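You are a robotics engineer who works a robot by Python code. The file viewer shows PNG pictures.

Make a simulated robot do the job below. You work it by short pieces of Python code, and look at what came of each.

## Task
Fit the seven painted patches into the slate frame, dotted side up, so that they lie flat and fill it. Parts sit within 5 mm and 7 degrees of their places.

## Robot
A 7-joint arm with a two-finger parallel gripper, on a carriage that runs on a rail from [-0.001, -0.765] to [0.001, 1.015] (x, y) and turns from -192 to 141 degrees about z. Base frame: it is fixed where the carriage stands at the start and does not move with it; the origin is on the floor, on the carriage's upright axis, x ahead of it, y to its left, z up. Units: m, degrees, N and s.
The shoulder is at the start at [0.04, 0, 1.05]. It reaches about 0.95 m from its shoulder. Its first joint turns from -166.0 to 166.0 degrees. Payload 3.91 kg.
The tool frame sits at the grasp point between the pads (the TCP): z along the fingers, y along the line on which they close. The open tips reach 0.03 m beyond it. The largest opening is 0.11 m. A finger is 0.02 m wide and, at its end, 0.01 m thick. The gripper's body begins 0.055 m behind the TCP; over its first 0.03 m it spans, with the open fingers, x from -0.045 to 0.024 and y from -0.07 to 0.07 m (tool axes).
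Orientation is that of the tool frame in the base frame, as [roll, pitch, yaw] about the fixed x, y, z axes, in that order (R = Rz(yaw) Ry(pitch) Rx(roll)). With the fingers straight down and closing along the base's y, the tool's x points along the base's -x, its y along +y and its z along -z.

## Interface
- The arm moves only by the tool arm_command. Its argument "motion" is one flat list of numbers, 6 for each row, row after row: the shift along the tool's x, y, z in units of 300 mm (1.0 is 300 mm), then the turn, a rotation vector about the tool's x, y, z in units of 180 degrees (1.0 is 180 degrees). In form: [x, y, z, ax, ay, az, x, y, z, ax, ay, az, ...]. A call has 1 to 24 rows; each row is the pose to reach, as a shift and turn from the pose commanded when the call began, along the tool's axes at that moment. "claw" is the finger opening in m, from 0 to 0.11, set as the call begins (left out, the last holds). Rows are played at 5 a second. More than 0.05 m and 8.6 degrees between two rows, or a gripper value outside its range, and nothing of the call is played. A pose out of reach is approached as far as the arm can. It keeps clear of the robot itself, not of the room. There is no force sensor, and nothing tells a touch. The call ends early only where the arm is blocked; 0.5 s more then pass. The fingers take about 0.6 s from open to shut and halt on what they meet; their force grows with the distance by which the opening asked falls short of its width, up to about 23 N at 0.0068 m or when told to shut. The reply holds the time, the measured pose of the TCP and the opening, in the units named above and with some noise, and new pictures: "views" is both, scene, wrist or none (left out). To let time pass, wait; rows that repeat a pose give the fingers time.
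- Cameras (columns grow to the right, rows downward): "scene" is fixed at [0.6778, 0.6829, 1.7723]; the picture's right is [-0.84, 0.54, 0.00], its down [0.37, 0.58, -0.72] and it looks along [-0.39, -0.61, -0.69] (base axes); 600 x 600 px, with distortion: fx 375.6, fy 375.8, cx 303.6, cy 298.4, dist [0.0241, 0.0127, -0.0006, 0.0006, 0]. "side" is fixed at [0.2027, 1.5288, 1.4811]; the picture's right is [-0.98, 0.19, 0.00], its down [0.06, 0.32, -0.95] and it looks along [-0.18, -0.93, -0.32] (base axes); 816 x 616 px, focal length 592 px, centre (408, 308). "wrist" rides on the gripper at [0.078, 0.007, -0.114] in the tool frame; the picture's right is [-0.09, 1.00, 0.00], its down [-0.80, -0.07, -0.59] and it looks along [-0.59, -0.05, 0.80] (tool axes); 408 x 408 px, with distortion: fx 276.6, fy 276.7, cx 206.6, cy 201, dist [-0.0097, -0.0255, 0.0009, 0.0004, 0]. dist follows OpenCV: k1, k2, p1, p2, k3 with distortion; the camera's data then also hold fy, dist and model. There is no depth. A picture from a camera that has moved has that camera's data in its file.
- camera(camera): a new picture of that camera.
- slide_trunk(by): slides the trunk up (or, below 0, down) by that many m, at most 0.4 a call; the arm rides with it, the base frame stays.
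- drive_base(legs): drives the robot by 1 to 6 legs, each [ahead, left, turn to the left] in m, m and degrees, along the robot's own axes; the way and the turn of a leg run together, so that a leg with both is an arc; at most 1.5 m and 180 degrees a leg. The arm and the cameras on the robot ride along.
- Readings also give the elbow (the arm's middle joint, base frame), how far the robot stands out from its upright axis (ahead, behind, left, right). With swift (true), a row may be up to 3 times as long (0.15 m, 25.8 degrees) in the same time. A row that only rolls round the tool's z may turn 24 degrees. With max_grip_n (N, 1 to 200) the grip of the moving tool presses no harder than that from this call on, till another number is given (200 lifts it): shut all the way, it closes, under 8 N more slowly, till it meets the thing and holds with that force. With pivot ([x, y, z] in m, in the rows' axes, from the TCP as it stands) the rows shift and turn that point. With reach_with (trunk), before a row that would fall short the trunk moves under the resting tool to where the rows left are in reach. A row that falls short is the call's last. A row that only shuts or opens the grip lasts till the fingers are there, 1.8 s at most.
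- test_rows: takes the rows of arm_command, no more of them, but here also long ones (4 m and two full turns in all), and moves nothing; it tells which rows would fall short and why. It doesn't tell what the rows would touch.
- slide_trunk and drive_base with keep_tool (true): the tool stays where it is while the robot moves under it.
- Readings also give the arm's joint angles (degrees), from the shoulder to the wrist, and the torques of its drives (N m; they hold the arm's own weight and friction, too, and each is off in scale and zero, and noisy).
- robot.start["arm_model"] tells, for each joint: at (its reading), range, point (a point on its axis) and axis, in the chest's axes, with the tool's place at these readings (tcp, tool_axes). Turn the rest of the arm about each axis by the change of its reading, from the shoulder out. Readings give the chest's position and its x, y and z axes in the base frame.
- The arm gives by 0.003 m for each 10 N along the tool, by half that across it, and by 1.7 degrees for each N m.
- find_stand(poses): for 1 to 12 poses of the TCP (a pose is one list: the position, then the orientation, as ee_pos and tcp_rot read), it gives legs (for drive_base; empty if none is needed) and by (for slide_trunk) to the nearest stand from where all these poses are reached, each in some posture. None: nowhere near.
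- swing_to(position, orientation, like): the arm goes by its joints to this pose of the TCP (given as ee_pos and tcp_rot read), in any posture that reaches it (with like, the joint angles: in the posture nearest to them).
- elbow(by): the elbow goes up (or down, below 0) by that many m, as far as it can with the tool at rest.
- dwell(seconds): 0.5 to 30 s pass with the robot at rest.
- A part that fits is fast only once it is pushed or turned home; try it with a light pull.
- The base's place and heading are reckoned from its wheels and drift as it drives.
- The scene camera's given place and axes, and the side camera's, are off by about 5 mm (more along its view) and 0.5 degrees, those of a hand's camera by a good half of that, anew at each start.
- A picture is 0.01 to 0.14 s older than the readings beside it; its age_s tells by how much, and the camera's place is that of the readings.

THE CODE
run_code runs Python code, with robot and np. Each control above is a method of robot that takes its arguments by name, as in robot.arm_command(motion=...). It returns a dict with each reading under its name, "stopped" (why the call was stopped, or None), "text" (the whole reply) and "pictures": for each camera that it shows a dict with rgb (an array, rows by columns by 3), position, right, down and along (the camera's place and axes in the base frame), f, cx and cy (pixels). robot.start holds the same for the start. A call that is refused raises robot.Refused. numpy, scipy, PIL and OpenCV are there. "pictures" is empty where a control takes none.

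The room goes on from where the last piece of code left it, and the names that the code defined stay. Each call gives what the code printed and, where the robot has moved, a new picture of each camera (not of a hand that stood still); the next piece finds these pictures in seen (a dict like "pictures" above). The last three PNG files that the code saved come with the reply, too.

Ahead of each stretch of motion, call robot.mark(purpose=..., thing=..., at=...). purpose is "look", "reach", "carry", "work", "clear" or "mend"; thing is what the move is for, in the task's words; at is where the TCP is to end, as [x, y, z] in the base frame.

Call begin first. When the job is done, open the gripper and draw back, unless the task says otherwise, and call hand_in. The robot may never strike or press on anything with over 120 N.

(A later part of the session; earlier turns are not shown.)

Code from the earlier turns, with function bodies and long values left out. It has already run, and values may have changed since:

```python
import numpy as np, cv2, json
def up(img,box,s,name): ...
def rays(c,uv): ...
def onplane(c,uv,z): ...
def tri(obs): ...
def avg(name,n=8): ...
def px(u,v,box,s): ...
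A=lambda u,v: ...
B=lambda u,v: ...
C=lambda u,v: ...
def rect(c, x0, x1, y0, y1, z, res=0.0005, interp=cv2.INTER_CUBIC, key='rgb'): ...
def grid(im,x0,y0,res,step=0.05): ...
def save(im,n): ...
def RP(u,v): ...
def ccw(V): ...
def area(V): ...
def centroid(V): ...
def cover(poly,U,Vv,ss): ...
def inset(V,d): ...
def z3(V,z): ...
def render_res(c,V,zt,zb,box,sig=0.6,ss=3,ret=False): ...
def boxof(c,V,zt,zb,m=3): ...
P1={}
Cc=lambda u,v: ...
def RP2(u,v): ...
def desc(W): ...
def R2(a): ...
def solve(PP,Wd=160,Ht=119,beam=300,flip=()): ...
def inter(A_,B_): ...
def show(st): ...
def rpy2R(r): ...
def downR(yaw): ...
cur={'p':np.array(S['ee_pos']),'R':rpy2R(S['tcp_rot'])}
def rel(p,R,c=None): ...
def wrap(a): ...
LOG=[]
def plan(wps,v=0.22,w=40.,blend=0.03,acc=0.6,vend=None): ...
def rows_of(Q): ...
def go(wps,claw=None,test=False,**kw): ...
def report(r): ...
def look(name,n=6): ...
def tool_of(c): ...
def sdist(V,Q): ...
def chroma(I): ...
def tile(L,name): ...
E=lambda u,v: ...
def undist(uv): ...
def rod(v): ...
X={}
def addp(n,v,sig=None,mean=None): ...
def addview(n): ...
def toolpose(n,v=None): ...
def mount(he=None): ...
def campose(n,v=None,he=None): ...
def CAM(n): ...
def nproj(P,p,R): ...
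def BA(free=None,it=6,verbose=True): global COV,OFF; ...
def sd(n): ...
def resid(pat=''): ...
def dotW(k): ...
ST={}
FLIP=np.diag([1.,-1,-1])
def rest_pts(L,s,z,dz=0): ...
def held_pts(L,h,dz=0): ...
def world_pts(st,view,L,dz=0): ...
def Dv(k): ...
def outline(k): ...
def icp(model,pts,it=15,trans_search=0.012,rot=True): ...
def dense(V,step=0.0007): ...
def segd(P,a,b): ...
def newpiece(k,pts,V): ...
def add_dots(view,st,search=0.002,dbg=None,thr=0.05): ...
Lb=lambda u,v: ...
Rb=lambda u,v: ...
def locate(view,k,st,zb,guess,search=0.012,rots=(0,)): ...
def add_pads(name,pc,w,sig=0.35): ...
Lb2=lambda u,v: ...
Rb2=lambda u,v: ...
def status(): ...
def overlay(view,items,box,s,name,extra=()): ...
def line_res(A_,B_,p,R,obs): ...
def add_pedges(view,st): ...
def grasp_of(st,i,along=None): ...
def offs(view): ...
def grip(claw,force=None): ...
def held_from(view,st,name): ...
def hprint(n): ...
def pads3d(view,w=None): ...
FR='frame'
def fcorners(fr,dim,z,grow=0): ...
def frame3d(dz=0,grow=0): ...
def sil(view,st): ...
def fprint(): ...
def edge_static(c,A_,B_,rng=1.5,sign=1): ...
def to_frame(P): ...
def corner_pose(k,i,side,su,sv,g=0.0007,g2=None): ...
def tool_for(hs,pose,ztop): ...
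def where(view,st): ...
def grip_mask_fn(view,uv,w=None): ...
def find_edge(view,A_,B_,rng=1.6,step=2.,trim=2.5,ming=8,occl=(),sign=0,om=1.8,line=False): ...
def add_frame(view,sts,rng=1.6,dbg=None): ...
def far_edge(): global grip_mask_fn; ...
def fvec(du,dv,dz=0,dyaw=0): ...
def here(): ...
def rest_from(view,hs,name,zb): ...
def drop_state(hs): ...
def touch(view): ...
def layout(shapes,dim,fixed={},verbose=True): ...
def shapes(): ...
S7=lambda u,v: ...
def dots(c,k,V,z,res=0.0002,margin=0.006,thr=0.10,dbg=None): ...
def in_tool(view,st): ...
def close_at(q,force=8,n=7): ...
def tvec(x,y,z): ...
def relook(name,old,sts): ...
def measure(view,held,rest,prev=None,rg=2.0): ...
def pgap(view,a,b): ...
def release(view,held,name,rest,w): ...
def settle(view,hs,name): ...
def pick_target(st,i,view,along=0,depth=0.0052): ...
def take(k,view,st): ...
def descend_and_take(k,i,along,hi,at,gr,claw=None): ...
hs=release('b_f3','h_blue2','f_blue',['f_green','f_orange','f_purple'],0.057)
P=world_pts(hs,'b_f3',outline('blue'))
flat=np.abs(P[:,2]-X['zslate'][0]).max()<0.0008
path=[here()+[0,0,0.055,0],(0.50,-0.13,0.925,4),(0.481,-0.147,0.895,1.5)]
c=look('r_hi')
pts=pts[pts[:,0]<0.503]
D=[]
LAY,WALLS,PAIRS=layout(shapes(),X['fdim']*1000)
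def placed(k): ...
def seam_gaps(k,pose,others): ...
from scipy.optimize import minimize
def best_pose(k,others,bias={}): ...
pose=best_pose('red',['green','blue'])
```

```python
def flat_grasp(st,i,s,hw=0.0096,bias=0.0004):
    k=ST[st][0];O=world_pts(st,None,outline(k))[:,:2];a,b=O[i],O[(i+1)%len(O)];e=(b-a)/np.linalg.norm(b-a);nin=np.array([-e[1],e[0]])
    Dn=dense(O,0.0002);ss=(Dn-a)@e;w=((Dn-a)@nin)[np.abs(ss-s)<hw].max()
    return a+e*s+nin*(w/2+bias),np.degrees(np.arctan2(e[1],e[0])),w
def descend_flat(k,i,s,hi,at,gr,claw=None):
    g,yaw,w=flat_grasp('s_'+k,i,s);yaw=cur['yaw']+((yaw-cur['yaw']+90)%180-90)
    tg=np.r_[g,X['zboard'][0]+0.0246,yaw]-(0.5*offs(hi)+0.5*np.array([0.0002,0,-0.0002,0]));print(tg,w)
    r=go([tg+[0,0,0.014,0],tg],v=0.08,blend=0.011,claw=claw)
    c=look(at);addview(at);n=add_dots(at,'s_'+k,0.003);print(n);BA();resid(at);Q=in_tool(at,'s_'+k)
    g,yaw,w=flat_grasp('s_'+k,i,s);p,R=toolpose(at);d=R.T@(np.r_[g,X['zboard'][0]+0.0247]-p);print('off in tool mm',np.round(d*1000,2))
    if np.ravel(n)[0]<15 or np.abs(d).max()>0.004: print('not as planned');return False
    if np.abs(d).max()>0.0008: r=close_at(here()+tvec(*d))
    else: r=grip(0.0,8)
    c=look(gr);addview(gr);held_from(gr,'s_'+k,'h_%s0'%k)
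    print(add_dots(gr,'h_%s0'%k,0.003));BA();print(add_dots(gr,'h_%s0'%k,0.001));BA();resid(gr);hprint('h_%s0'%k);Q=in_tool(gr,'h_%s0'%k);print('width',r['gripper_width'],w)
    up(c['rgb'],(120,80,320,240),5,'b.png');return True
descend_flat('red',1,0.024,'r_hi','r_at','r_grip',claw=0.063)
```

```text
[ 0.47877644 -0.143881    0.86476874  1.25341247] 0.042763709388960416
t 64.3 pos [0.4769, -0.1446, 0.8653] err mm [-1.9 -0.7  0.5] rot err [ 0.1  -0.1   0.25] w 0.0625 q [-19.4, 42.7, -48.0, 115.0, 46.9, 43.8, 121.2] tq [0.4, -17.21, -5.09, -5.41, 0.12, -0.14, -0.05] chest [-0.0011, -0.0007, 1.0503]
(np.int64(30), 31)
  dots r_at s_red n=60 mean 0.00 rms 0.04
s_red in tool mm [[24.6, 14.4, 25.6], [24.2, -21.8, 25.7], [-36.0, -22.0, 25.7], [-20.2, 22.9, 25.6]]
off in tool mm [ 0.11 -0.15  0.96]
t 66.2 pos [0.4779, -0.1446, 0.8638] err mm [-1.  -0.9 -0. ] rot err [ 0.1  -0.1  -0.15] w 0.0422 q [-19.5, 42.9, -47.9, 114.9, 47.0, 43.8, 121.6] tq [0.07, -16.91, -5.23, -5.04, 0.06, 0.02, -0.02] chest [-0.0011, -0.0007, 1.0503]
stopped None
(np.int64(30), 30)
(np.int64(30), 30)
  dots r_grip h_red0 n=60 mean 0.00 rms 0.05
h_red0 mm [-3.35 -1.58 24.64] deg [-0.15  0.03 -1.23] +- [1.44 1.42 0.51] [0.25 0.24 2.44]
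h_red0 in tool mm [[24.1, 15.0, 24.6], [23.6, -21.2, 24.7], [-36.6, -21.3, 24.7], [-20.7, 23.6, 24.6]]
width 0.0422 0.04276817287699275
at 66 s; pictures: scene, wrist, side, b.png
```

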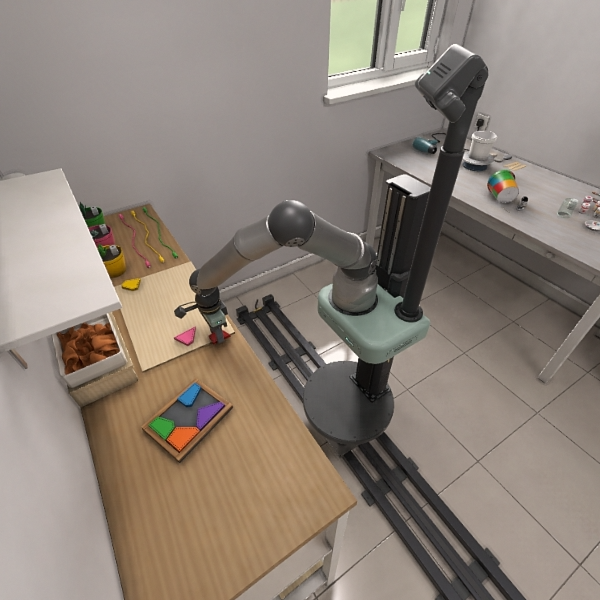

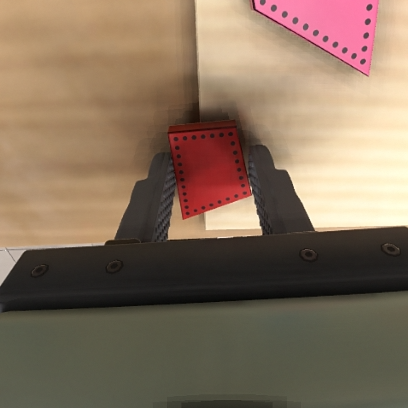

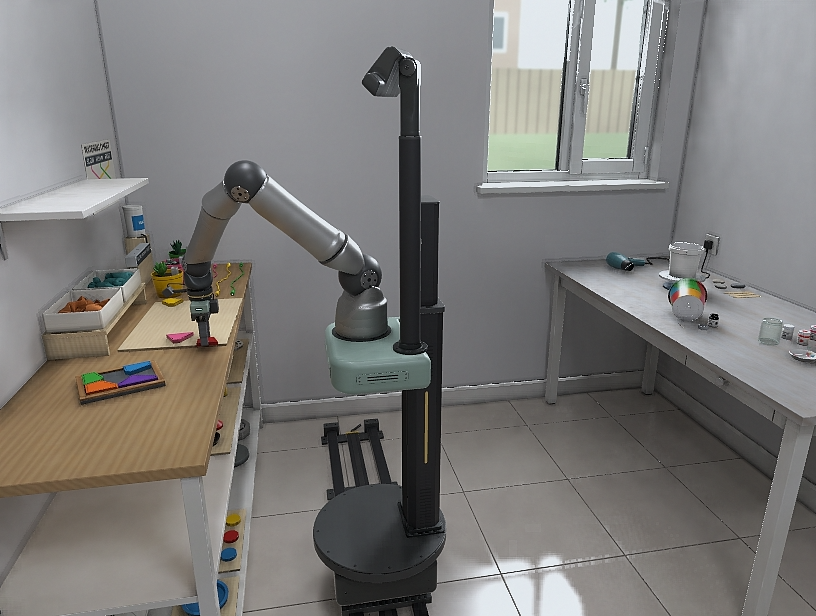

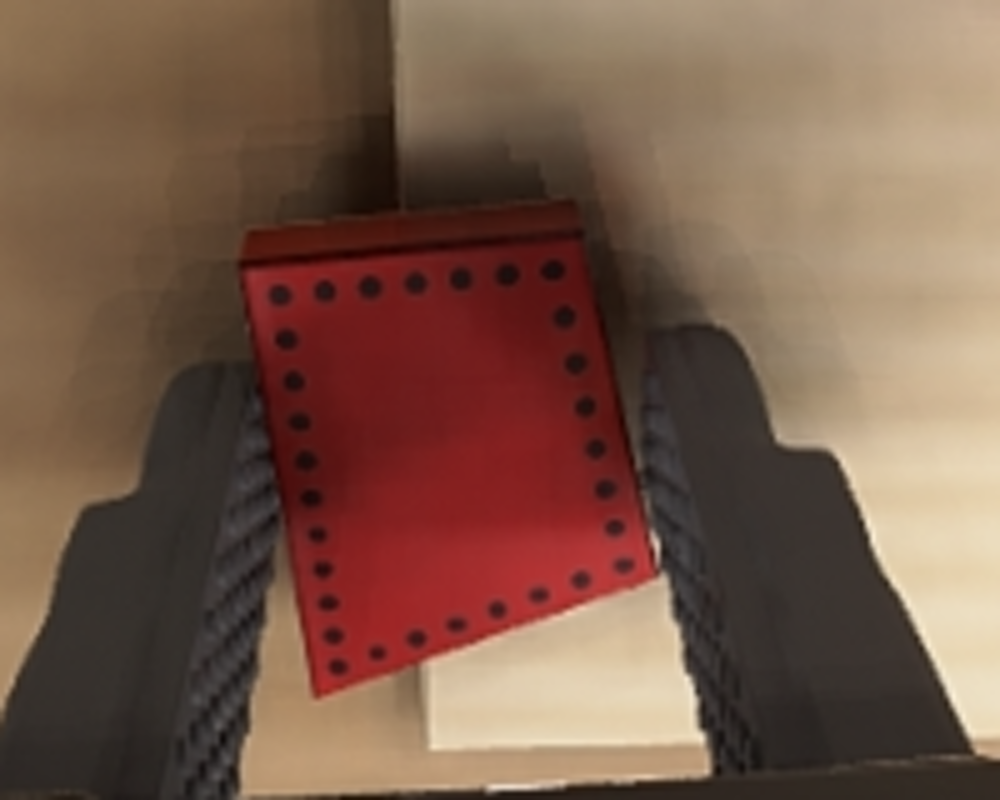

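```python
pose=best_pose('red',['green','blue'],bias={'rim0':-0.7})
tg=tool_for('h_red0',pose,X['zslate'][0]+0.0145);tg[3]=tg[3]%360;print(tg)
robot.mark(purpose='carry',thing='red patch',at=[float(tg[0]),float(tg[1]),0.867])
r=go([here()+[0,0,0.035,0],(0.515,-0.113,0.925,42)],blend=0.025,acc=0.5,w=41.5)
c=look('r_up');addview('r_up');addp('h_red1',X['h_red0'],[.005,.005,.003,.05,.05,.1]);ST['h_red1']=('red','held',None)
print(add_dots('r_up','h_red1',0.003));BA();hprint('h_red0');hprint('h_red1')
if np.abs(X['h_red1']-X['h_red0'])[:3].max()<0.001 and np.abs(X['h_red1']-X['h_red0'])[3:].max()<0.02:
    tg=tool_for('h_red1',pose,X['zslate'][0]+0.0145);tg[3]=tg[3]%360;tg-=np.array([-0.0003,0.0005,-0.0003,0])
    path=[tg+[-0.008,-0.008,0.035,-14],tg]
    Q=go(path,test=True,blend=0.035,acc=0.7,w=42)
    if len(Q)<=24:
        r=go(path,blend=0.035,acc=0.7,w=42)
        c=measure('r_f1','h_red2',['f_green','f_blue','f_purple','f_orange'],'h_red1',2.5)
        pgap('r_f1','h_red2','f_green');pgap('r_f1','h_red2','f_blue')
        overlay('r_f1',['h_red2','f_orange','f_green','f_purple','f_blue'],(90,0,408,250),4,'a.png',[(frame3d(),(255,255,255))])
```

```text
red [ 14.64 -40.52 178.76] {'rim0': [1.67, 1.58], 'green': [2.15, 2.2], 'blue': [2.23, 2.14]}
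[6.82414567e-01 4.04149807e-02 8.81211510e-01 2.00665931e+02]
t 68.1 pos [0.5154, -0.1121, 0.9232] err mm [ 0.4  0.9 -1.8] rot err [ 0.  -0.  -0.1] w 0.0418 q [-20.4, 35.9, -43.8, 108.4, 32.6, 48.8, 97.8] tq [0.47, -17.52, -4.29, -6.57, 0.1, -0.07, -0.04] chest [-0.0011, -0.0006, 1.0503]
(np.int64(30), 30)
h_red0 mm [-3.35 -1.58 24.63] deg [-0.15  0.04 -1.21] +- [1.38 1.37 0.5 ] [0.25 0.24 2.25]
h_red1 mm [-3.41 -1.55 24.68] deg [-0.1   0.04 -1.33] +- [1.38 1.37 0.5 ] [0.25 0.24 2.25]
23 rows; every row is in reach
t 73.1 pos [0.6846, 0.04, 0.8809] err mm [ 1.9  0.1 -0.6] rot err [ 0.04 -0.09 -0.17] w 0.0418 q [-5.3, 52.2, -3.0, 71.3, 2.8, 56.5, -18.8] tq [-0.45, -25.38, -0.87, -7.66, 0.11, -0.14, -0.01] chest [-0.0011, -0.0007, 1.0503]
[('h_red2', 30), ('f_green', 13), ('f_blue', 25), ('f_purple', 31), ('f_orange', 25)]
  dots r_f1 h_red2 n=60 mean 0.00 rms 0.05
  dots r_f1 f_green n=26 mean 0.00 rms 0.04
  dots r_f1 f_blue n=50 mean 0.01 rms 0.07
  dots r_f1 f_purple n=62 mean 0.00 rms 0.07
  dots r_f1 f_orange n=50 mean -0.01 rms 0.05
frame [658.1   72.85] 20.7 dim [161.69 123.61] +- [0.25 0.2 ] zrim [835.54] [0.35]
offs [ 0.91  0.46 -0.56 -0.13] tool z over touch 14.66
h_red2 mm [-3.37 -1.54 24.63] deg [-0.14  0.03 -1.33] +- [1.33 1.32 0.49] [0.25 0.24 2.09]
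h_red2 gaps to rim mm: -u 69.15 +u 31.95 -v 1.03 +v 77.71 top over rim [20.8 20.8 20.8 20.9]
[[-11.7, -24.3], [-11.3, -60.5], [48.9, -60.8], [33.1, -15.9]]
  seam red green [1.37 1.3 ]
  seam red blue [3.35 3.16]
at 73 s; pictures: scene, wrist, side, a.png
```

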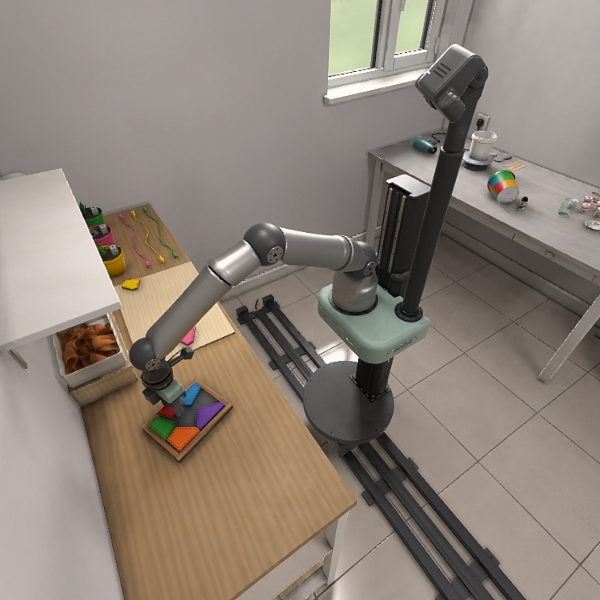

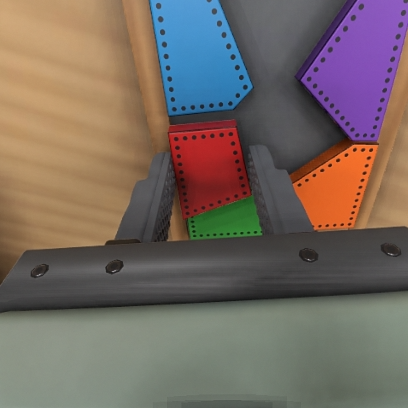

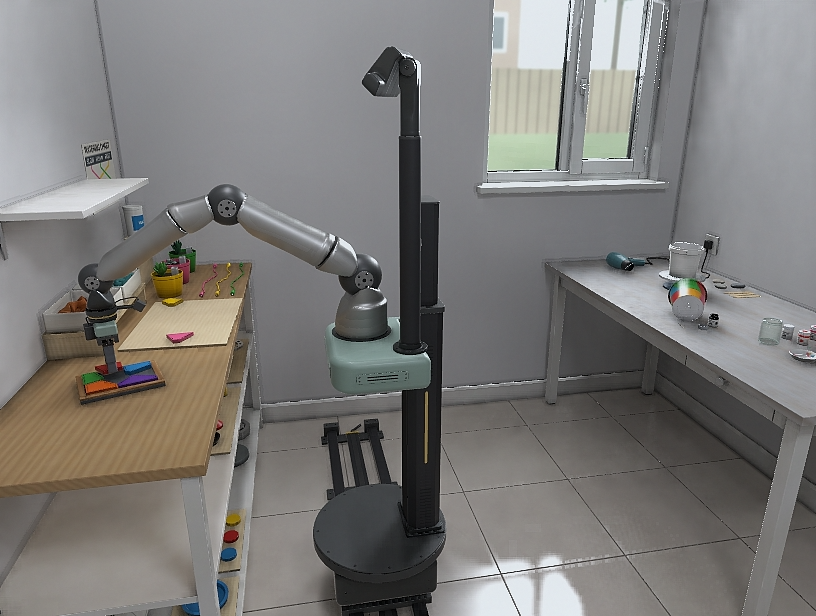

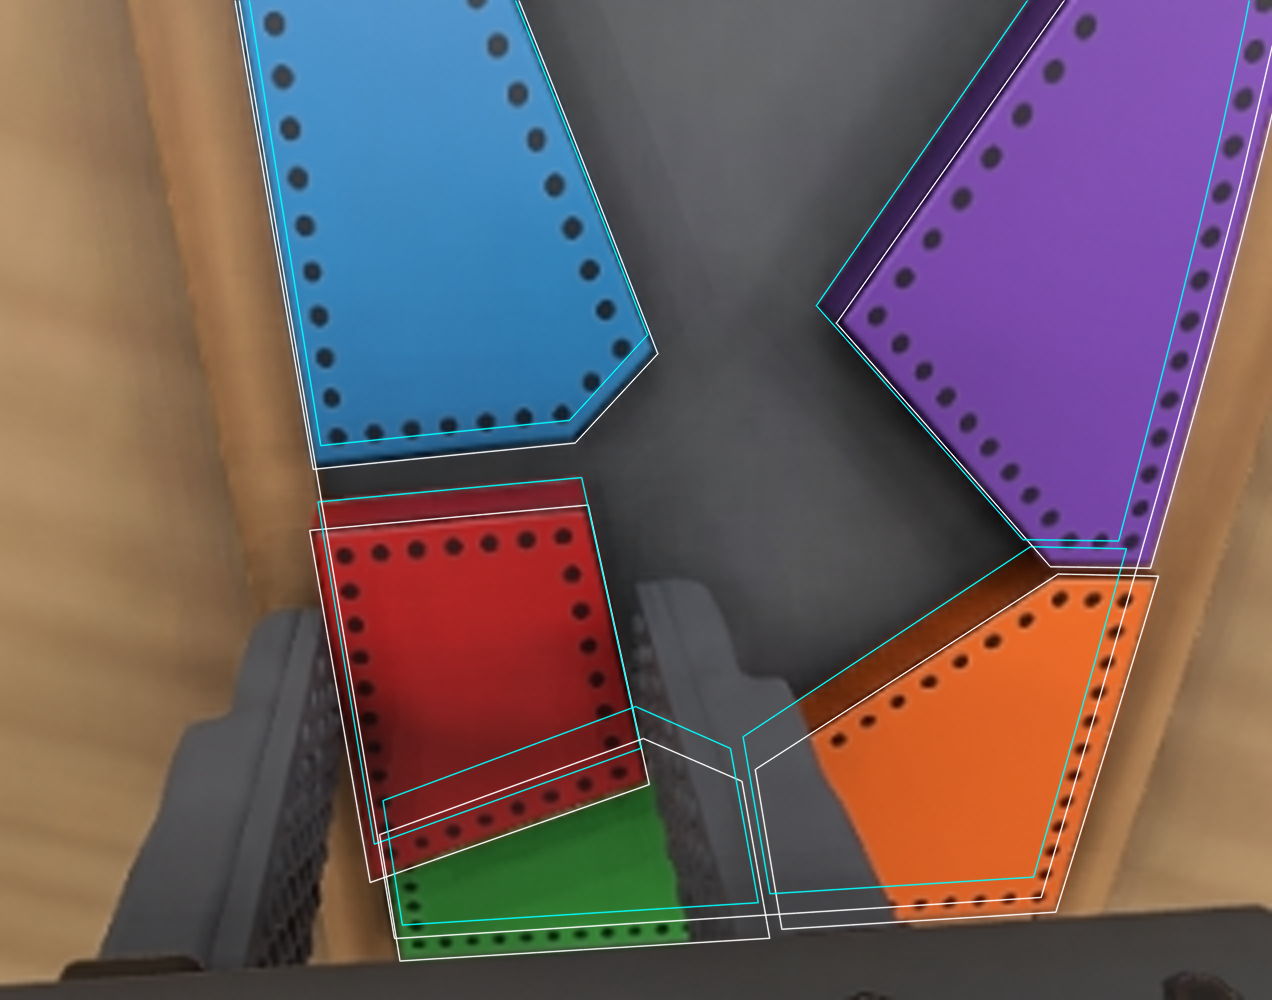

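```python
zt=toolpose('p_f4')[0][2]
h=here();tg=h+fvec(-0.0008,0.0005,0,0.15);tg[2]=zt+0.0008+0.0004
r=go([h+fvec(-0.0008,0.0005,-0.002,0.15),tg],v=0.022,blend=0.0015)
c=measure('r_f2','h_red3',['f_green','f_blue','f_purple','f_orange'],'h_red2')
pgap('r_f2','h_red3','f_green');pgap('r_f2','h_red3','f_blue')
```

```text
t 74.8 pos [0.682, 0.0401, 0.8667] err mm [ 0.2  0.1 -0.8] rot err [ 0.04 -0.09 -0.32] w 0.0418 q [-5.3, 53.1, -2.9, 71.9, 2.9, 55.0, -18.7] tq [-0.4, -25.74, -0.85, -7.96, 0.05, -0.08, 0.04] chest [-0.0011, -0.0007, 1.0503]
[('h_red3', 30), ('f_green', 11), ('f_blue', 25), ('f_purple', 26), ('f_orange', 19)]
  dots r_f2 h_red3 n=60 mean 0.00 rms 0.06
  dots r_f2 f_green n=22 mean -0.01 rms 0.07
  dots r_f2 f_blue n=50 mean -0.01 rms 0.06
  dots r_f2 f_purple n=52 mean 0.00 rms 0.05
  dots r_f2 f_orange n=38 mean 0.00 rms 0.05
  rim r_f2 0 n=18 mean 0.56 rms 0.64
frame [658.1   72.81] 20.69 dim [161.77 123.7 ] +- [0.25 0.19] zrim [835.42] [0.35]
offs [ 0.41  0.95  0.14 -0.3 ] tool z over touch 1.38
h_red3 mm [-3.37 -1.53 24.62] deg [-0.17  0.01 -1.33] +- [1.29 1.28 0.49] [0.25 0.23 1.96]
h_red3 gaps to rim mm: -u 68.14 +u 33.04 -v 2.24 +v 76.59 top over rim [7.6 7.6 7.6 7.7]
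[[-12.7, -23.1], [-12.4, -59.4], [47.8, -59.6], [32.1, -14.7]]
  seam red green [2.01 1.9 ]
  seam red blue [2.33 2.13]
at 75 s; pictures: scene, wrist, side
```

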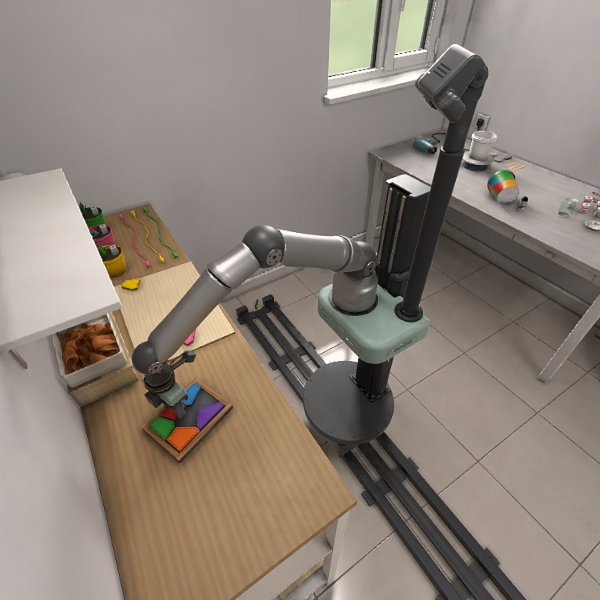

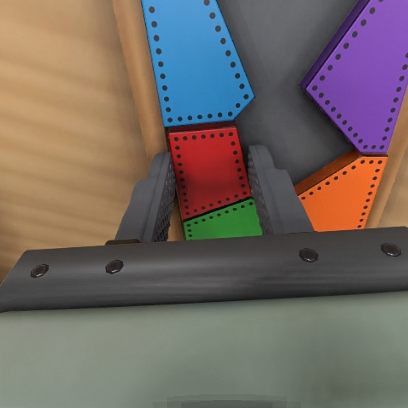

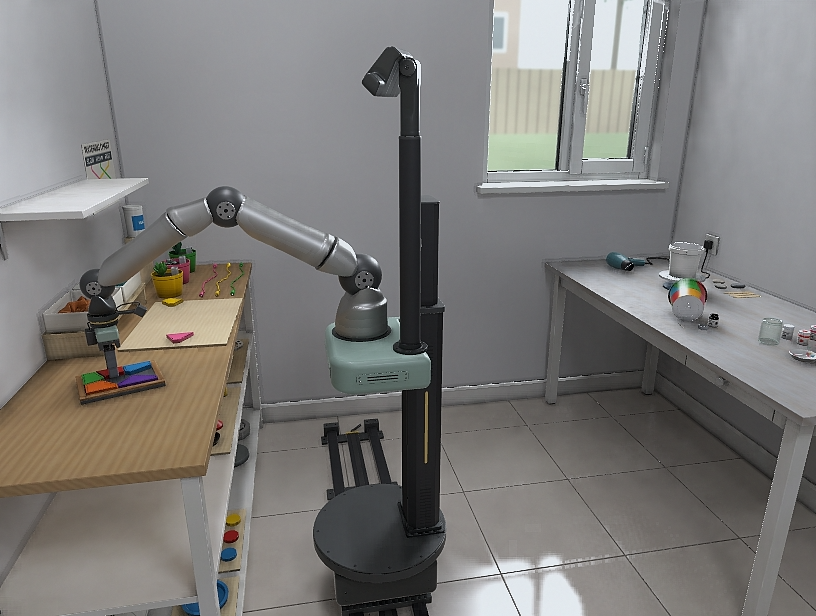

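```python
r=go([here()+fvec(0.0001,-0.0015,-0.0005,0.2)],v=0.02)
hs=release('r_f3','h_red3','f_red',['f_green','f_blue','f_purple','f_orange'],0.072)
P=world_pts(hs,'r_f3',outline('red'));flat=np.abs(P[:,2]-X['zslate'][0]).max()<0.0008;print('flat',flat)
if flat:
    settle('r_f3',hs,'f_red');pgap('r_f3','f_red','f_green');pgap('r_f3','f_red','f_blue')
    robot.mark(purpose='reach',thing='pink patch',at=[0.564,-0.190,0.864])
    r=go([here()+[0,0,0.055,0],(0.58,-0.165,0.925,188),(0.563,-0.190,0.895,186.2)],blend=0.035,acc=0.8)
    c=look('k_hi');addview('k_hi')
    D=[];pts,_=dots(CAM('k_hi'),'pink',P1['pink'],X['zboard'][0],thr=0.05,margin=0.012,dbg=D);print(len(pts))
    newpiece('pink',pts,P1['pink']);print(add_dots('k_hi','s_pink',dbg=D));BA();resid('k_hi');tile(D,'a.png');print(desc(outline('pink')))
    LAY,WALLS,PAIRS=layout(shapes(),X['fdim']*1000)
    pose=best_pose('pink',['purple','blue']);print(np.round((outline('pink')@R2(pose[2]).T+pose[:2])*1000,1));print(grasp_of('s_pink',3))
```

```text
t 75.7 pos [0.6815, 0.0397, 0.8665] err mm [-0.9  1.  -0.5] rot err [ 0.04 -0.09 -0.02] w 0.0418 q [-5.0, 53.2, -2.8, 71.8, 2.7, 54.9, -19.3] tq [0.25, -25.9, -0.97, -7.99, 0.11, -0.09, -0.06] chest [-0.0011, -0.0007, 1.0503]
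t 76.3 pos [0.6816, 0.0397, 0.8666] err mm [-0.8  1.  -0.4] rot err [ 0.04 -0.09 -0.02] w 0.072 q [-5.0, 53.2, -2.8, 71.8, 2.8, 54.9, -19.3] tq [0.04, -25.51, -0.92, -7.75, 0.06, -0.04, -0.04] chest [-0.0011, -0.0007, 1.0503]
stopped None
[('h_red3r', 30), ('f_green', 17), ('f_blue', 25), ('f_purple', 24), ('f_orange', 14)]
h_red3r mm [-3.41 -1.47 24.82] deg [-0.12  0.11 -1.41] +- [1.25 1.24 0.49] [0.25 0.23 1.86]
h_red3r gaps to rim mm: -u 67.73 +u 33.14 -v 0.25 +v 78.49 top over rim [6.4 6.4 6.4 6.4]
[[-13.1, -25.4], [-12.5, -61.6], [47.7, -61.4], [31.7, -16.7]]
slate tops over rim [6.61]
  dots r_f3 h_red3r n=60 mean -0.00 rms 0.06
  dots r_f3 f_green n=34 mean 0.01 rms 0.06
  dots r_f3 f_blue n=50 mean 0.00 rms 0.06
  dots r_f3 f_purple n=48 mean -0.00 rms 0.05
  dots r_f3 f_orange n=28 mean -0.00 rms 0.07
flat True
  dots r_f3 f_red n=60 mean 0.00 rms 0.06
f_red gaps to rim mm: -u 67.65 +u 33.31 -v 0.28 +v 78.51 top over rim [6.6 6.6 6.6 6.6]
[[-13.2, -25.4], [-12.6, -61.5], [47.5, -61.4], [31.5, -16.7]]
  seam red green [2.88 3.08]
  seam red blue [1.83 1.87]
t 78.8 pos [0.5624, -0.1898, 0.8973] err mm [-0.6  0.2  2.3] rot err [ 0.21 -0.08  0.2 ] w 0.072 q [14.4, 39.2, -7.8, 94.5, 7.1, 46.8, -31.8] tq [-0.4, -21.78, -1.15, -7.07, -0.07, -0.12, 0.05] chest [-0.0011, -0.0007, 1.0508]
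34
pink [9, 3, 10, 12] [5.48 5.31 5.29 5.32]
(np.int64(34), 34)
  dots k_hi s_pink n=68 mean -0.00 rms 0.06
area 2581 L [58.2 20.9 62.3 77.2] ang [ 68.1 105.5 130.3  56.1]
wall gap 1.41, patch gap 1.70, rms 0.49
[('green', 1, [1.2, 1.2]), ('green', 0, [1.4, 1.3]), ('purple', 2, [1.4, 1.0]), ('purple', 3, [1.4, 1.3]), ('orange', 1, [1.4, 1.8]), ('orange', 2, [1.3, 1.9]), ('blue', 3, [1.6, 1.5]), ('blue', 0, [1.5, 1.3]), ('pink', 3, [1.3, 1.4]), ('red', 0, [1.7, 1.3])]
[('green', 'orange', [1.5, 1.2]), ('green', 'yellow', [1.8, 2.2]), ('green', 'red', [1.2, 1.4]), ('purple', 'yellow', [1.3, 2.7]), ('orange', 'purple', [1.1, 1.2]), ('orange', 'yellow', [3.2, 1.8]), ('blue', 'red', [1.2, 1.3]), ('blue', 'yellow', [1.4, 3.0]), ('blue', 'pink', [1.5, 1.2]), ('pink', 'yellow', [2.9, 1.1]), ('pink', 'purple', [1.0, 1.5]), ('red', 'yellow', [1.6, 2.2])]
pink [-57.95   1.17 -95.8 ] {'rim3': [0.96, 1.05], 'blue': [0.99, 1.01], 'purple': [1.03, 0.95]}
[[-79.8 -34.2]
 [-25.8 -12.5]
 [-28.1   8.3]
 [-79.9  43. ]]
edge len 77.2, vertex at 55.5, centroid at 41.5, width 54.0
(array([ 0.57497263, -0.18794258]), np.float64(5.82585835767002), np.float64(0.05402526798948559))
at 79 s; pictures: scene, wrist, side, a.png
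```

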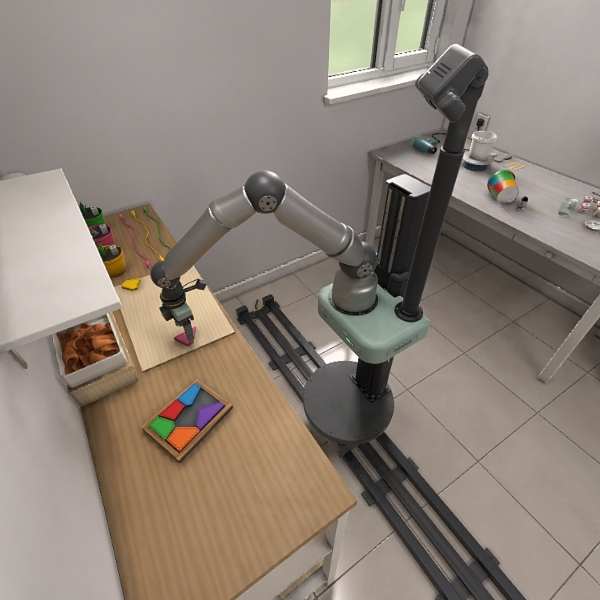

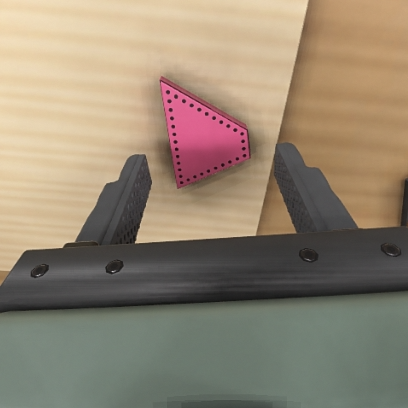

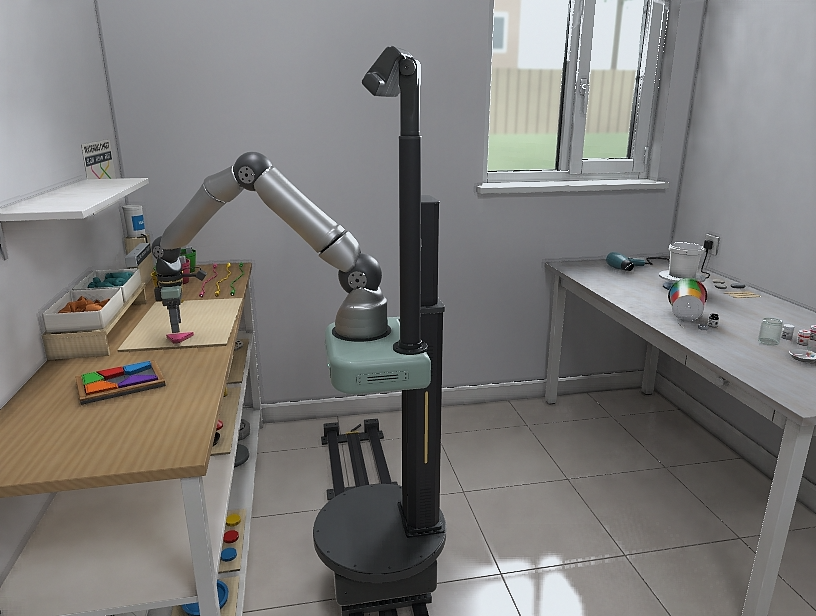

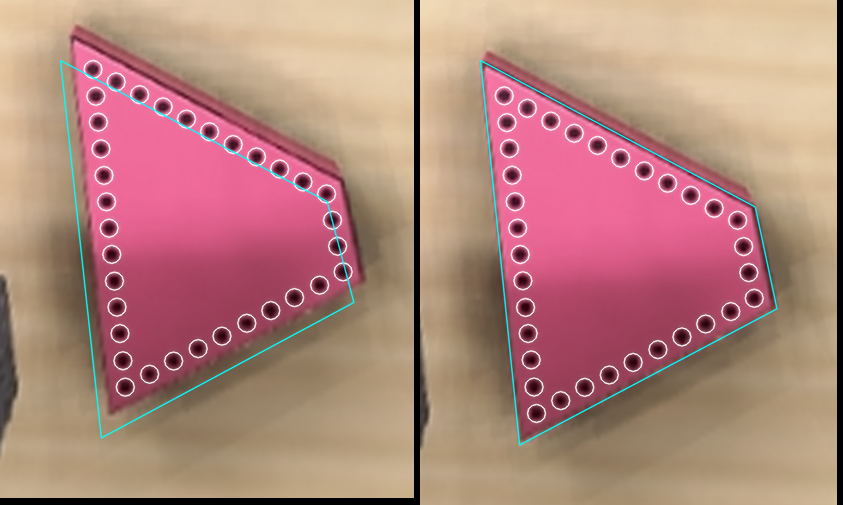

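```python
for v in('b_hi','b_at','r_hi','r_at'): print(v,add_dots(v,'s_pink',0.003))
BA();resid('s_pink');print(desc(outline('pink')));pose=best_pose('pink',['purple','blue'])
descend_flat('pink',3,0.044,'k_hi','k_at','k_grip')
pose=best_pose('pink',['purple','blue'])
def finger_polys(hs,pose,extra=0):
    tg=tool_for(hs,pose,0.85);R=downR(tg[3]).as_matrix();w=LOG[-1]['gripper_width']+extra
    return [to_frame(np.array([[a,sg*(w/2+b),0] for a,b in((-.0105,0),(.0105,0),(.0105,.0105),(-.0105,.0105))])@R.T+tg[:3]) for sg in(-1,1)]
for F in finger_polys('h_pink0',pose):
    print(np.round(F*1000,1).tolist(),{k:round(1000*sdist(ccw(F),dense(placed(k))).min(),1) for k in('blue','purple','red')})
```

```text
b_hi (np.int64(12), 12)
b_at (np.int64(10), 10)
r_hi (np.int64(14), 14)
r_at (np.int64(14), 14)
  dots k_hi s_pink n=68 mean -0.00 rms 0.06
  dots b_hi s_pink n=24 mean -0.00 rms 0.07
  dots b_at s_pink n=20 mean 0.00 rms 0.07
  dots r_hi s_pink n=28 mean 0.00 rms 0.07
  dots r_at s_pink n=28 mean 0.00 rms 0.06
area 2583 L [58.2 20.9 62.3 77.2] ang [ 68.1 105.5 130.3  56.1]
pink [-58.02   1.18 -95.79] {'rim3': [0.99, 1.09], 'blue': [1.03, 1.02], 'purple': [1.05, 0.98]}
[  0.56383652  -0.18904935   0.86301837 185.6799941 ] 0.05381820385279102
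t 80.3 pos [0.5651, -0.19, 0.8629] err mm [ 1.3 -1.  -0.1] rot err [ 0.31 -0.07  0.22] w 0.072 q [14.6, 42.5, -7.4, 94.7, 7.6, 43.2, -31.5] tq [-0.22, -21.79, -0.87, -6.56, 0.1, -0.11, 0.01] chest [-0.001, -0.0007, 1.0508]
(np.int64(34), 34)
  dots k_at s_pink n=68 mean -0.00 rms 0.05
s_pink in tool mm [[-33.1, -27.2, 24.1], [-11.6, 26.8, 24.2], [9.2, 24.6, 24.1], [44.1, -27.1, 23.9]]
off in tool mm [-0.01  0.2  -0.6 ]
t 82.1 pos [0.5651, -0.19, 0.8629] err mm [ 1.3 -1.  -0.1] rot err [ 0.31 -0.07  0.22] w 0.0533 q [14.6, 42.5, -7.4, 94.7, 7.6, 43.2, -31.5] tq [-0.04, -21.72, -1.02, -6.91, 0.08, -0.05, -0.03] chest [-0.0011, -0.0007, 1.0508]
stopped None
(np.int64(34), 34)
(np.int64(34), 34)
  dots k_grip h_pink0 n=68 mean 0.00 rms 0.06
h_pink0 mm [ 2.37 -4.84 24.02] deg [1.4000e-01 1.1000e-01 1.7427e+02] +- [1.44 1.42 0.38] [0.21 0.2  2.21]
h_pink0 in tool mm [[-33.1, -26.6, 24.0], [-11.2, 27.3, 24.1], [9.5, 25.0, 24.1], [44.1, -26.9, 23.9]]
width 0.0533 0.05380592317878272
pink [-58.01   1.19 -95.85] {'rim3': [0.98, 1.09], 'blue': [1.04, 1.02], 'purple': [1.05, 0.98]}
[[-79.8, -11.6], [-79.8, 9.4], [-90.3, 9.4], [-90.3, -11.6]] {'blue': np.float64(17.0), 'purple': np.float64(20.9), 'red': np.float64(66.7)}
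[[-26.5, -11.7], [-26.5, 9.3], [-16.0, 9.2], [-16.0, -11.8]] {'blue': np.float64(1.9), 'purple': np.float64(0.9), 'red': np.float64(11.9)}
at 82 s; pictures: scene, wrist, side, b.png
```

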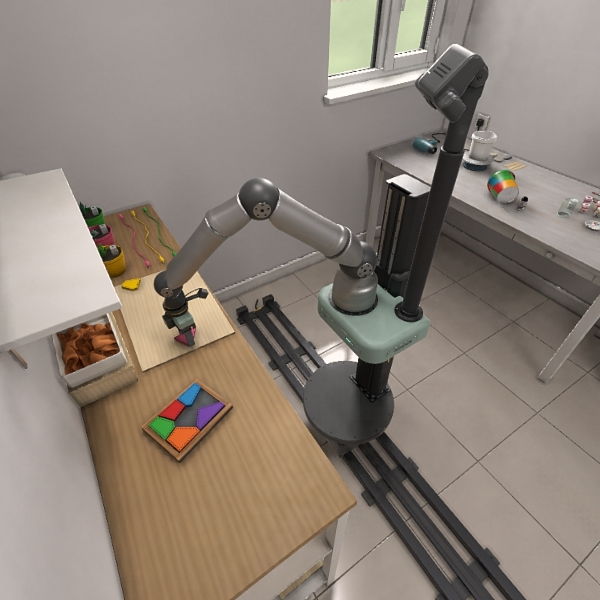

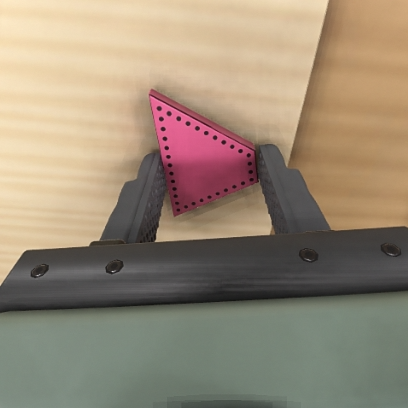

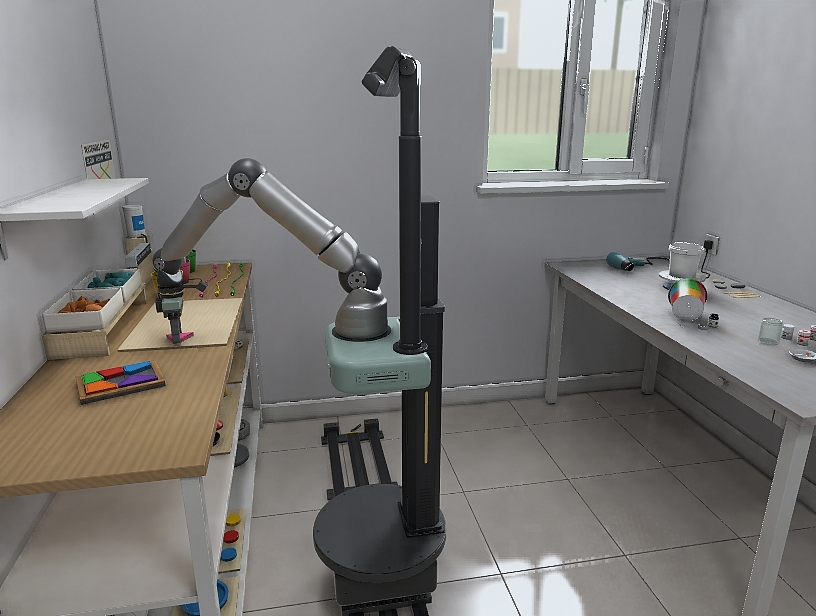

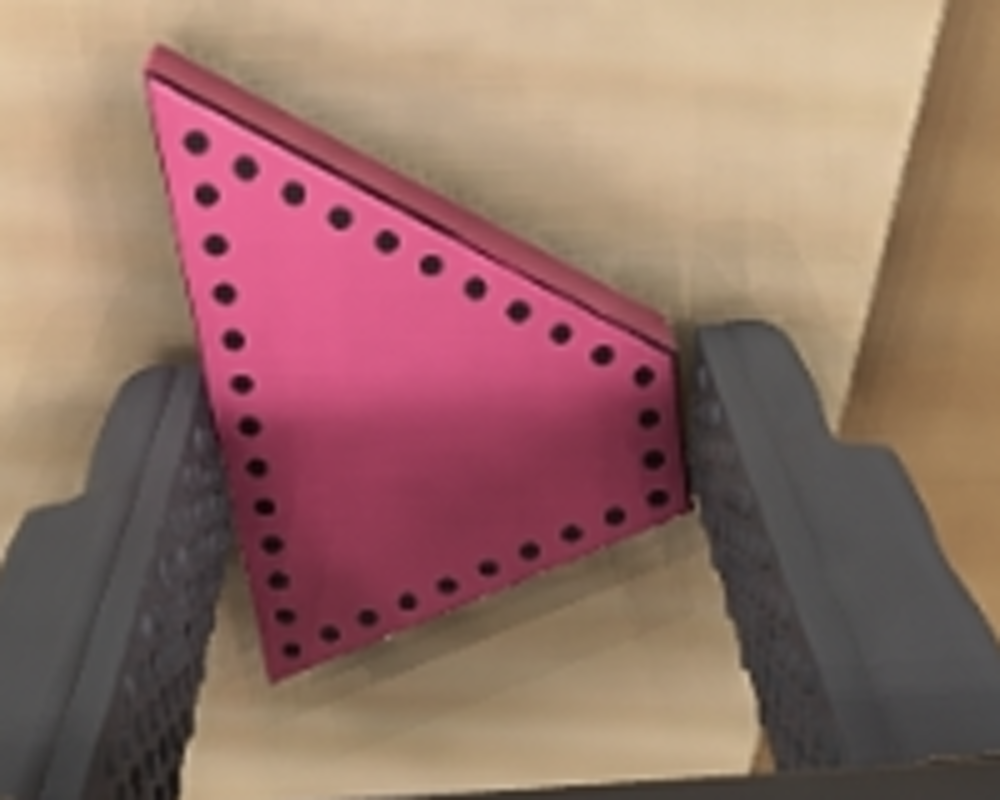

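```python
ALL=['f_green','f_blue','f_purple','f_orange','f_red']
tg=tool_for('h_pink0',pose,X['zslate'][0]+0.0145)-np.array([0.0,0.0004,-0.0002,0]);print(tg)
robot.mark(purpose='carry',thing='pink patch',at=[float(tg[0]),float(tg[1]),0.867])
r=go([here()+[0,0,0.055,0],tg+[-0.004,-0.02,0.035,7],tg],blend=0.035,acc=0.9)
c=measure('k_f1','h_pink1',ALL,'h_pink0',2.5)
def pose_now(view,hs):
    p,R=toolpose(view);h=X[hs];c0=R@h[:3]+p;ax=R@(rod([h[3],h[4],0])@FLIP@rod([0,0,h[5]]))[:,0]
    return np.r_[to_frame(c0),np.arctan2(ax[1],ax[0])-X[FR][2]],c0[2]
def correction(view,hs,pose):
    pn,z=pose_now(view,hs);d=tool_for(hs,pose,z)-tool_for(hs,pn,z);print('correction (base) mm/deg',np.round(d*[1000,1000,1000,1],2),'bottom over neighbours',round((z-0.010-X['zslate'][0])*1000,2));return d
pose=best_pose('pink',['purple','blue']);pgap('k_f1','h_pink1','f_purple');pgap('k_f1','h_pink1','f_blue');d=correction('k_f1','h_pink1',pose)
overlay('k_f1',['h_pink1']+ALL,(90,0,408,250),4,'a.png',[(frame3d(),(255,255,255))])
```

```text
[6.08713538e-01 5.26100022e-02 8.80782848e-01 1.10536938e+02]
t 85.4 pos [0.6087, 0.0527, 0.8821] err mm [-0.   0.1  1.3] rot err [0.06 0.13 0.26] w 0.0533 q [-22.0, 44.7, -24.3, 91.0, 22.6, 49.3, 58.1] tq [0.03, -22.9, -2.79, -6.64, 0.07, -0.18, -0.06] chest [-0.0001, 0.0009, 1.0493]
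[('h_pink1', 34), ('f_green', 22), ('f_blue', 16), ('f_purple', 40), ('f_orange', 19), ('f_red', 14)]
  dots k_f1 h_pink1 n=68 mean 0.00 rms 0.06
  dots k_f1 f_green n=44 mean 0.00 rms 0.06
  dots k_f1 f_blue n=32 mean 0.05 rms 0.10
  dots k_f1 f_purple n=80 mean -0.01 rms 0.06
  dots k_f1 f_orange n=38 mean -0.01 rms 0.06
  dots k_f1 f_red n=28 mean 0.02 rms 0.05
  rim k_f1 2 n=101 mean 0.09 rms 0.35
  rim k_f1 seam0 n=12 mean 0.32 rms 0.33
  rim k_f1 seam3 n=19 mean 0.72 rms 0.75
frame [658.09  72.89] 20.67 dim [161.79 123.69] +- [0.21 0.16] zrim [835.5] [0.34]
offs [-0.28 -0.24  0.41  0.19] tool z over touch 14.88
h_pink1 mm [ 2.37 -4.85 24.01] deg [1.4000e-01 9.0000e-02 1.7426e+02] +- [1.38 1.37 0.38] [0.2  0.2  2.06]
h_pink1 gaps to rim mm: -u 0.23 +u 107.31 -v 27.11 +v 19.38 top over rim [21.7 21.5 21.6 21.9]
[[-80.3, -34.7], [-26.4, -12.9], [-28.8, 7.9], [-80.7, 42.5]]
pink [-57.99   1.22 -95.86] {'rim3': [0.97, 1.06], 'blue': [1.01, 1.0], 'purple': [1.03, 0.96]}
  seam pink purple [1.71 1.84]
  seam pink blue [0.67 0.85]
correction (base) mm/deg [ 0.39  0.66  0.   -0.18] bottom over neighbours 5.13
at 85 s; pictures: scene, wrist, side, a.png
```

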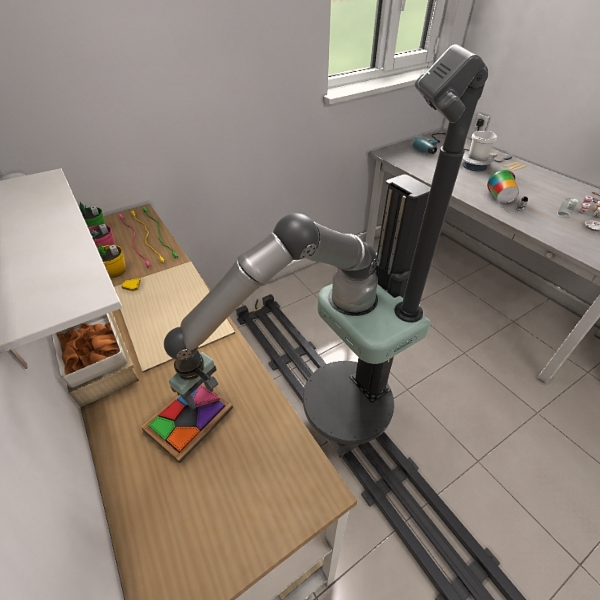

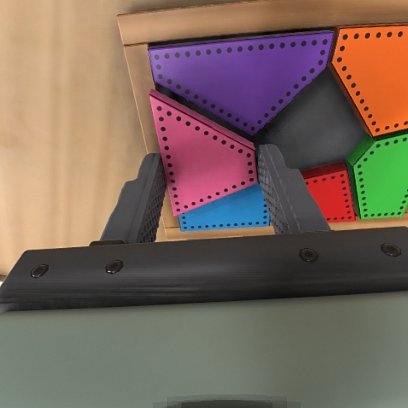

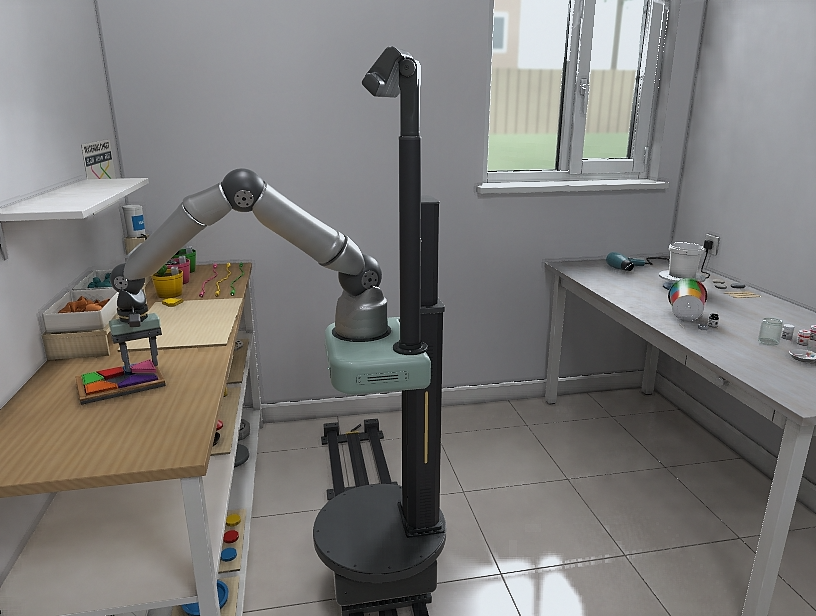

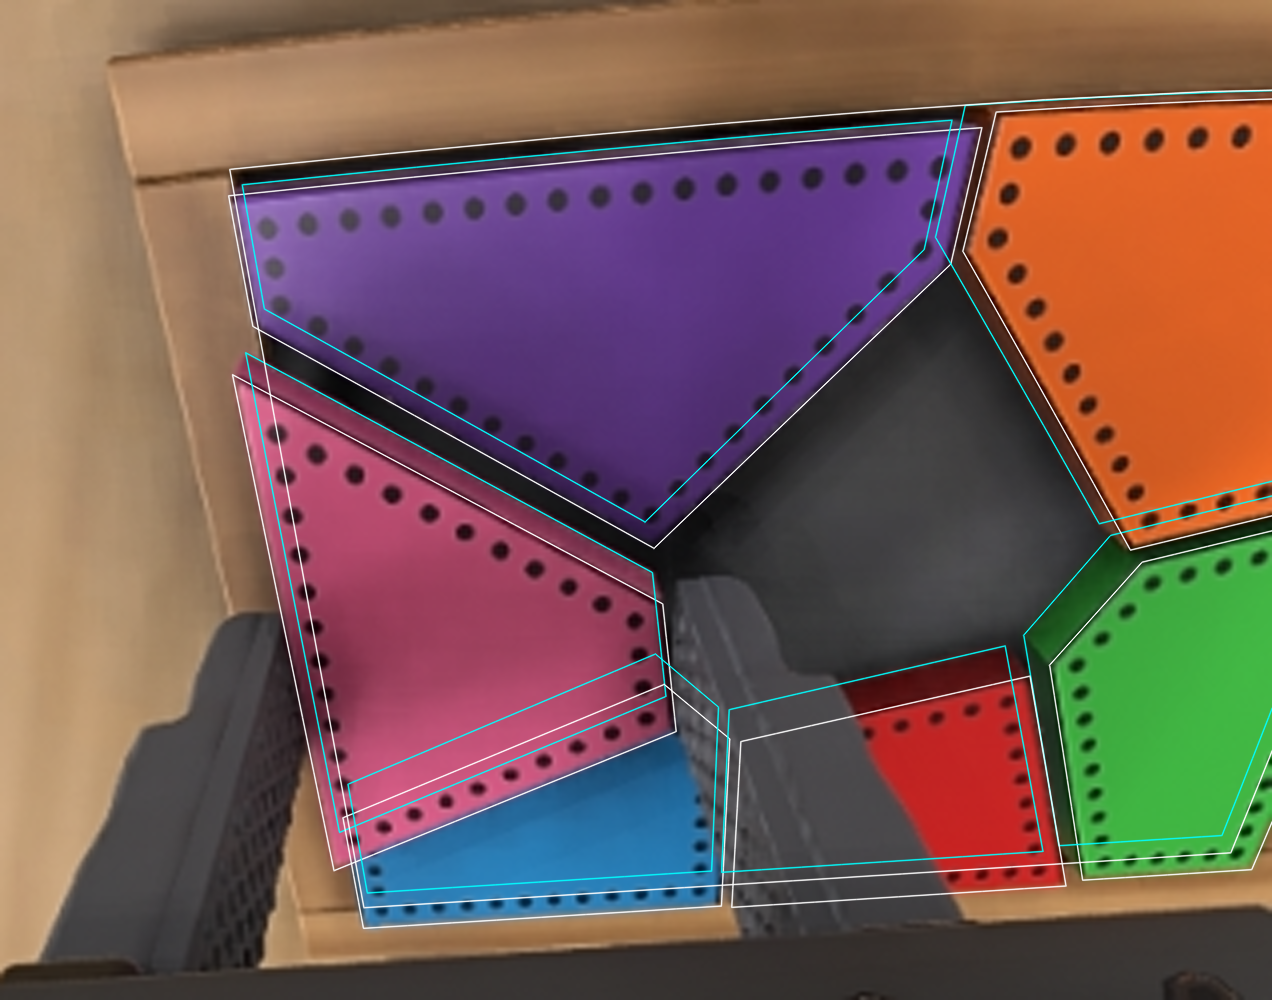

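```python
pose1=best_pose('pink',['purple','blue'],bias={'rim3':-1.0});d=correction('k_f1','h_pink1',pose1)
h=here()
r=go([h+d+[0,0,-0.0015,0],h+d+[0,0,-0.0078,0]],v=0.018,blend=0.001)
c=measure('k_f2','h_pink2',ALL,'h_pink1')
pgap('k_f2','h_pink2','f_purple');pgap('k_f2','h_pink2','f_blue');d=correction('k_f2','h_pink2',pose)
```

```text
pink [-58.67   1.29 -95.86] {'rim3': [0.29, 0.38], 'blue': [1.33, 1.32], 'purple': [1.34, 1.28]}
correction (base) mm/deg [-0.27  0.49  0.   -0.18] bottom over neighbours 5.13
t 86.9 pos [0.6078, 0.0531, 0.8732] err mm [-0.6 -0.   0.2] rot err [ 0.09  0.03 -0.16] w 0.0533 q [-21.8, 45.4, -24.1, 91.3, 23.0, 48.4, 58.3] tq [-0.22, -22.43, -3.07, -6.75, 0.12, -0.11, -0.06] chest [-0.0001, 0.0009, 1.0493]
[('h_pink2', 34), ('f_green', 18), ('f_blue', 17), ('f_purple', 40), ('f_orange', 17), ('f_red', 15)]
  dots k_f2 h_pink2 n=68 mean 0.00 rms 0.06
  dots k_f2 f_green n=36 mean -0.01 rms 0.06
  dots k_f2 f_blue n=34 mean 0.05 rms 0.09
  dots k_f2 f_purple n=80 mean -0.00 rms 0.07
  dots k_f2 f_orange n=34 mean -0.01 rms 0.06
  dots k_f2 f_red n=30 mean 0.01 rms 0.05
  rim k_f2 2 n=111 mean 0.10 rms 0.34
  rim k_f2 seam0 n=12 mean 0.12 rms 0.20
  rim k_f2 seam3 n=20 mean 0.72 rms 0.74
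frame [658.12  72.94] 20.66 dim [161.72 123.62] +- [0.2  0.16] zrim [835.5] [0.33]
offs [-0.43 -0.72  0.13 -0.07] tool z over touch 6.81
h_pink2 mm [ 2.35 -4.84 24.04] deg [1.3000e-01 9.0000e-02 1.7425e+02] +- [1.33 1.32 0.38] [0.2  0.2  1.94]
h_pink2 gaps to rim mm: -u -0.13 +u 107.75 -v 27.37 +v 19.04 top over rim [13.5 13.4 13.5 13.8]
[[-81.0, -34.4], [-26.9, -13.0], [-29.1, 7.8], [-80.7, 42.8]]
  seam pink purple [1.97 1.64]
  seam pink blue [1.14 0.89]
correction (base) mm/deg [0.8  0.71 0.   0.26] bottom over neighbours -2.95
at 87 s; pictures: scene, wrist, side
```

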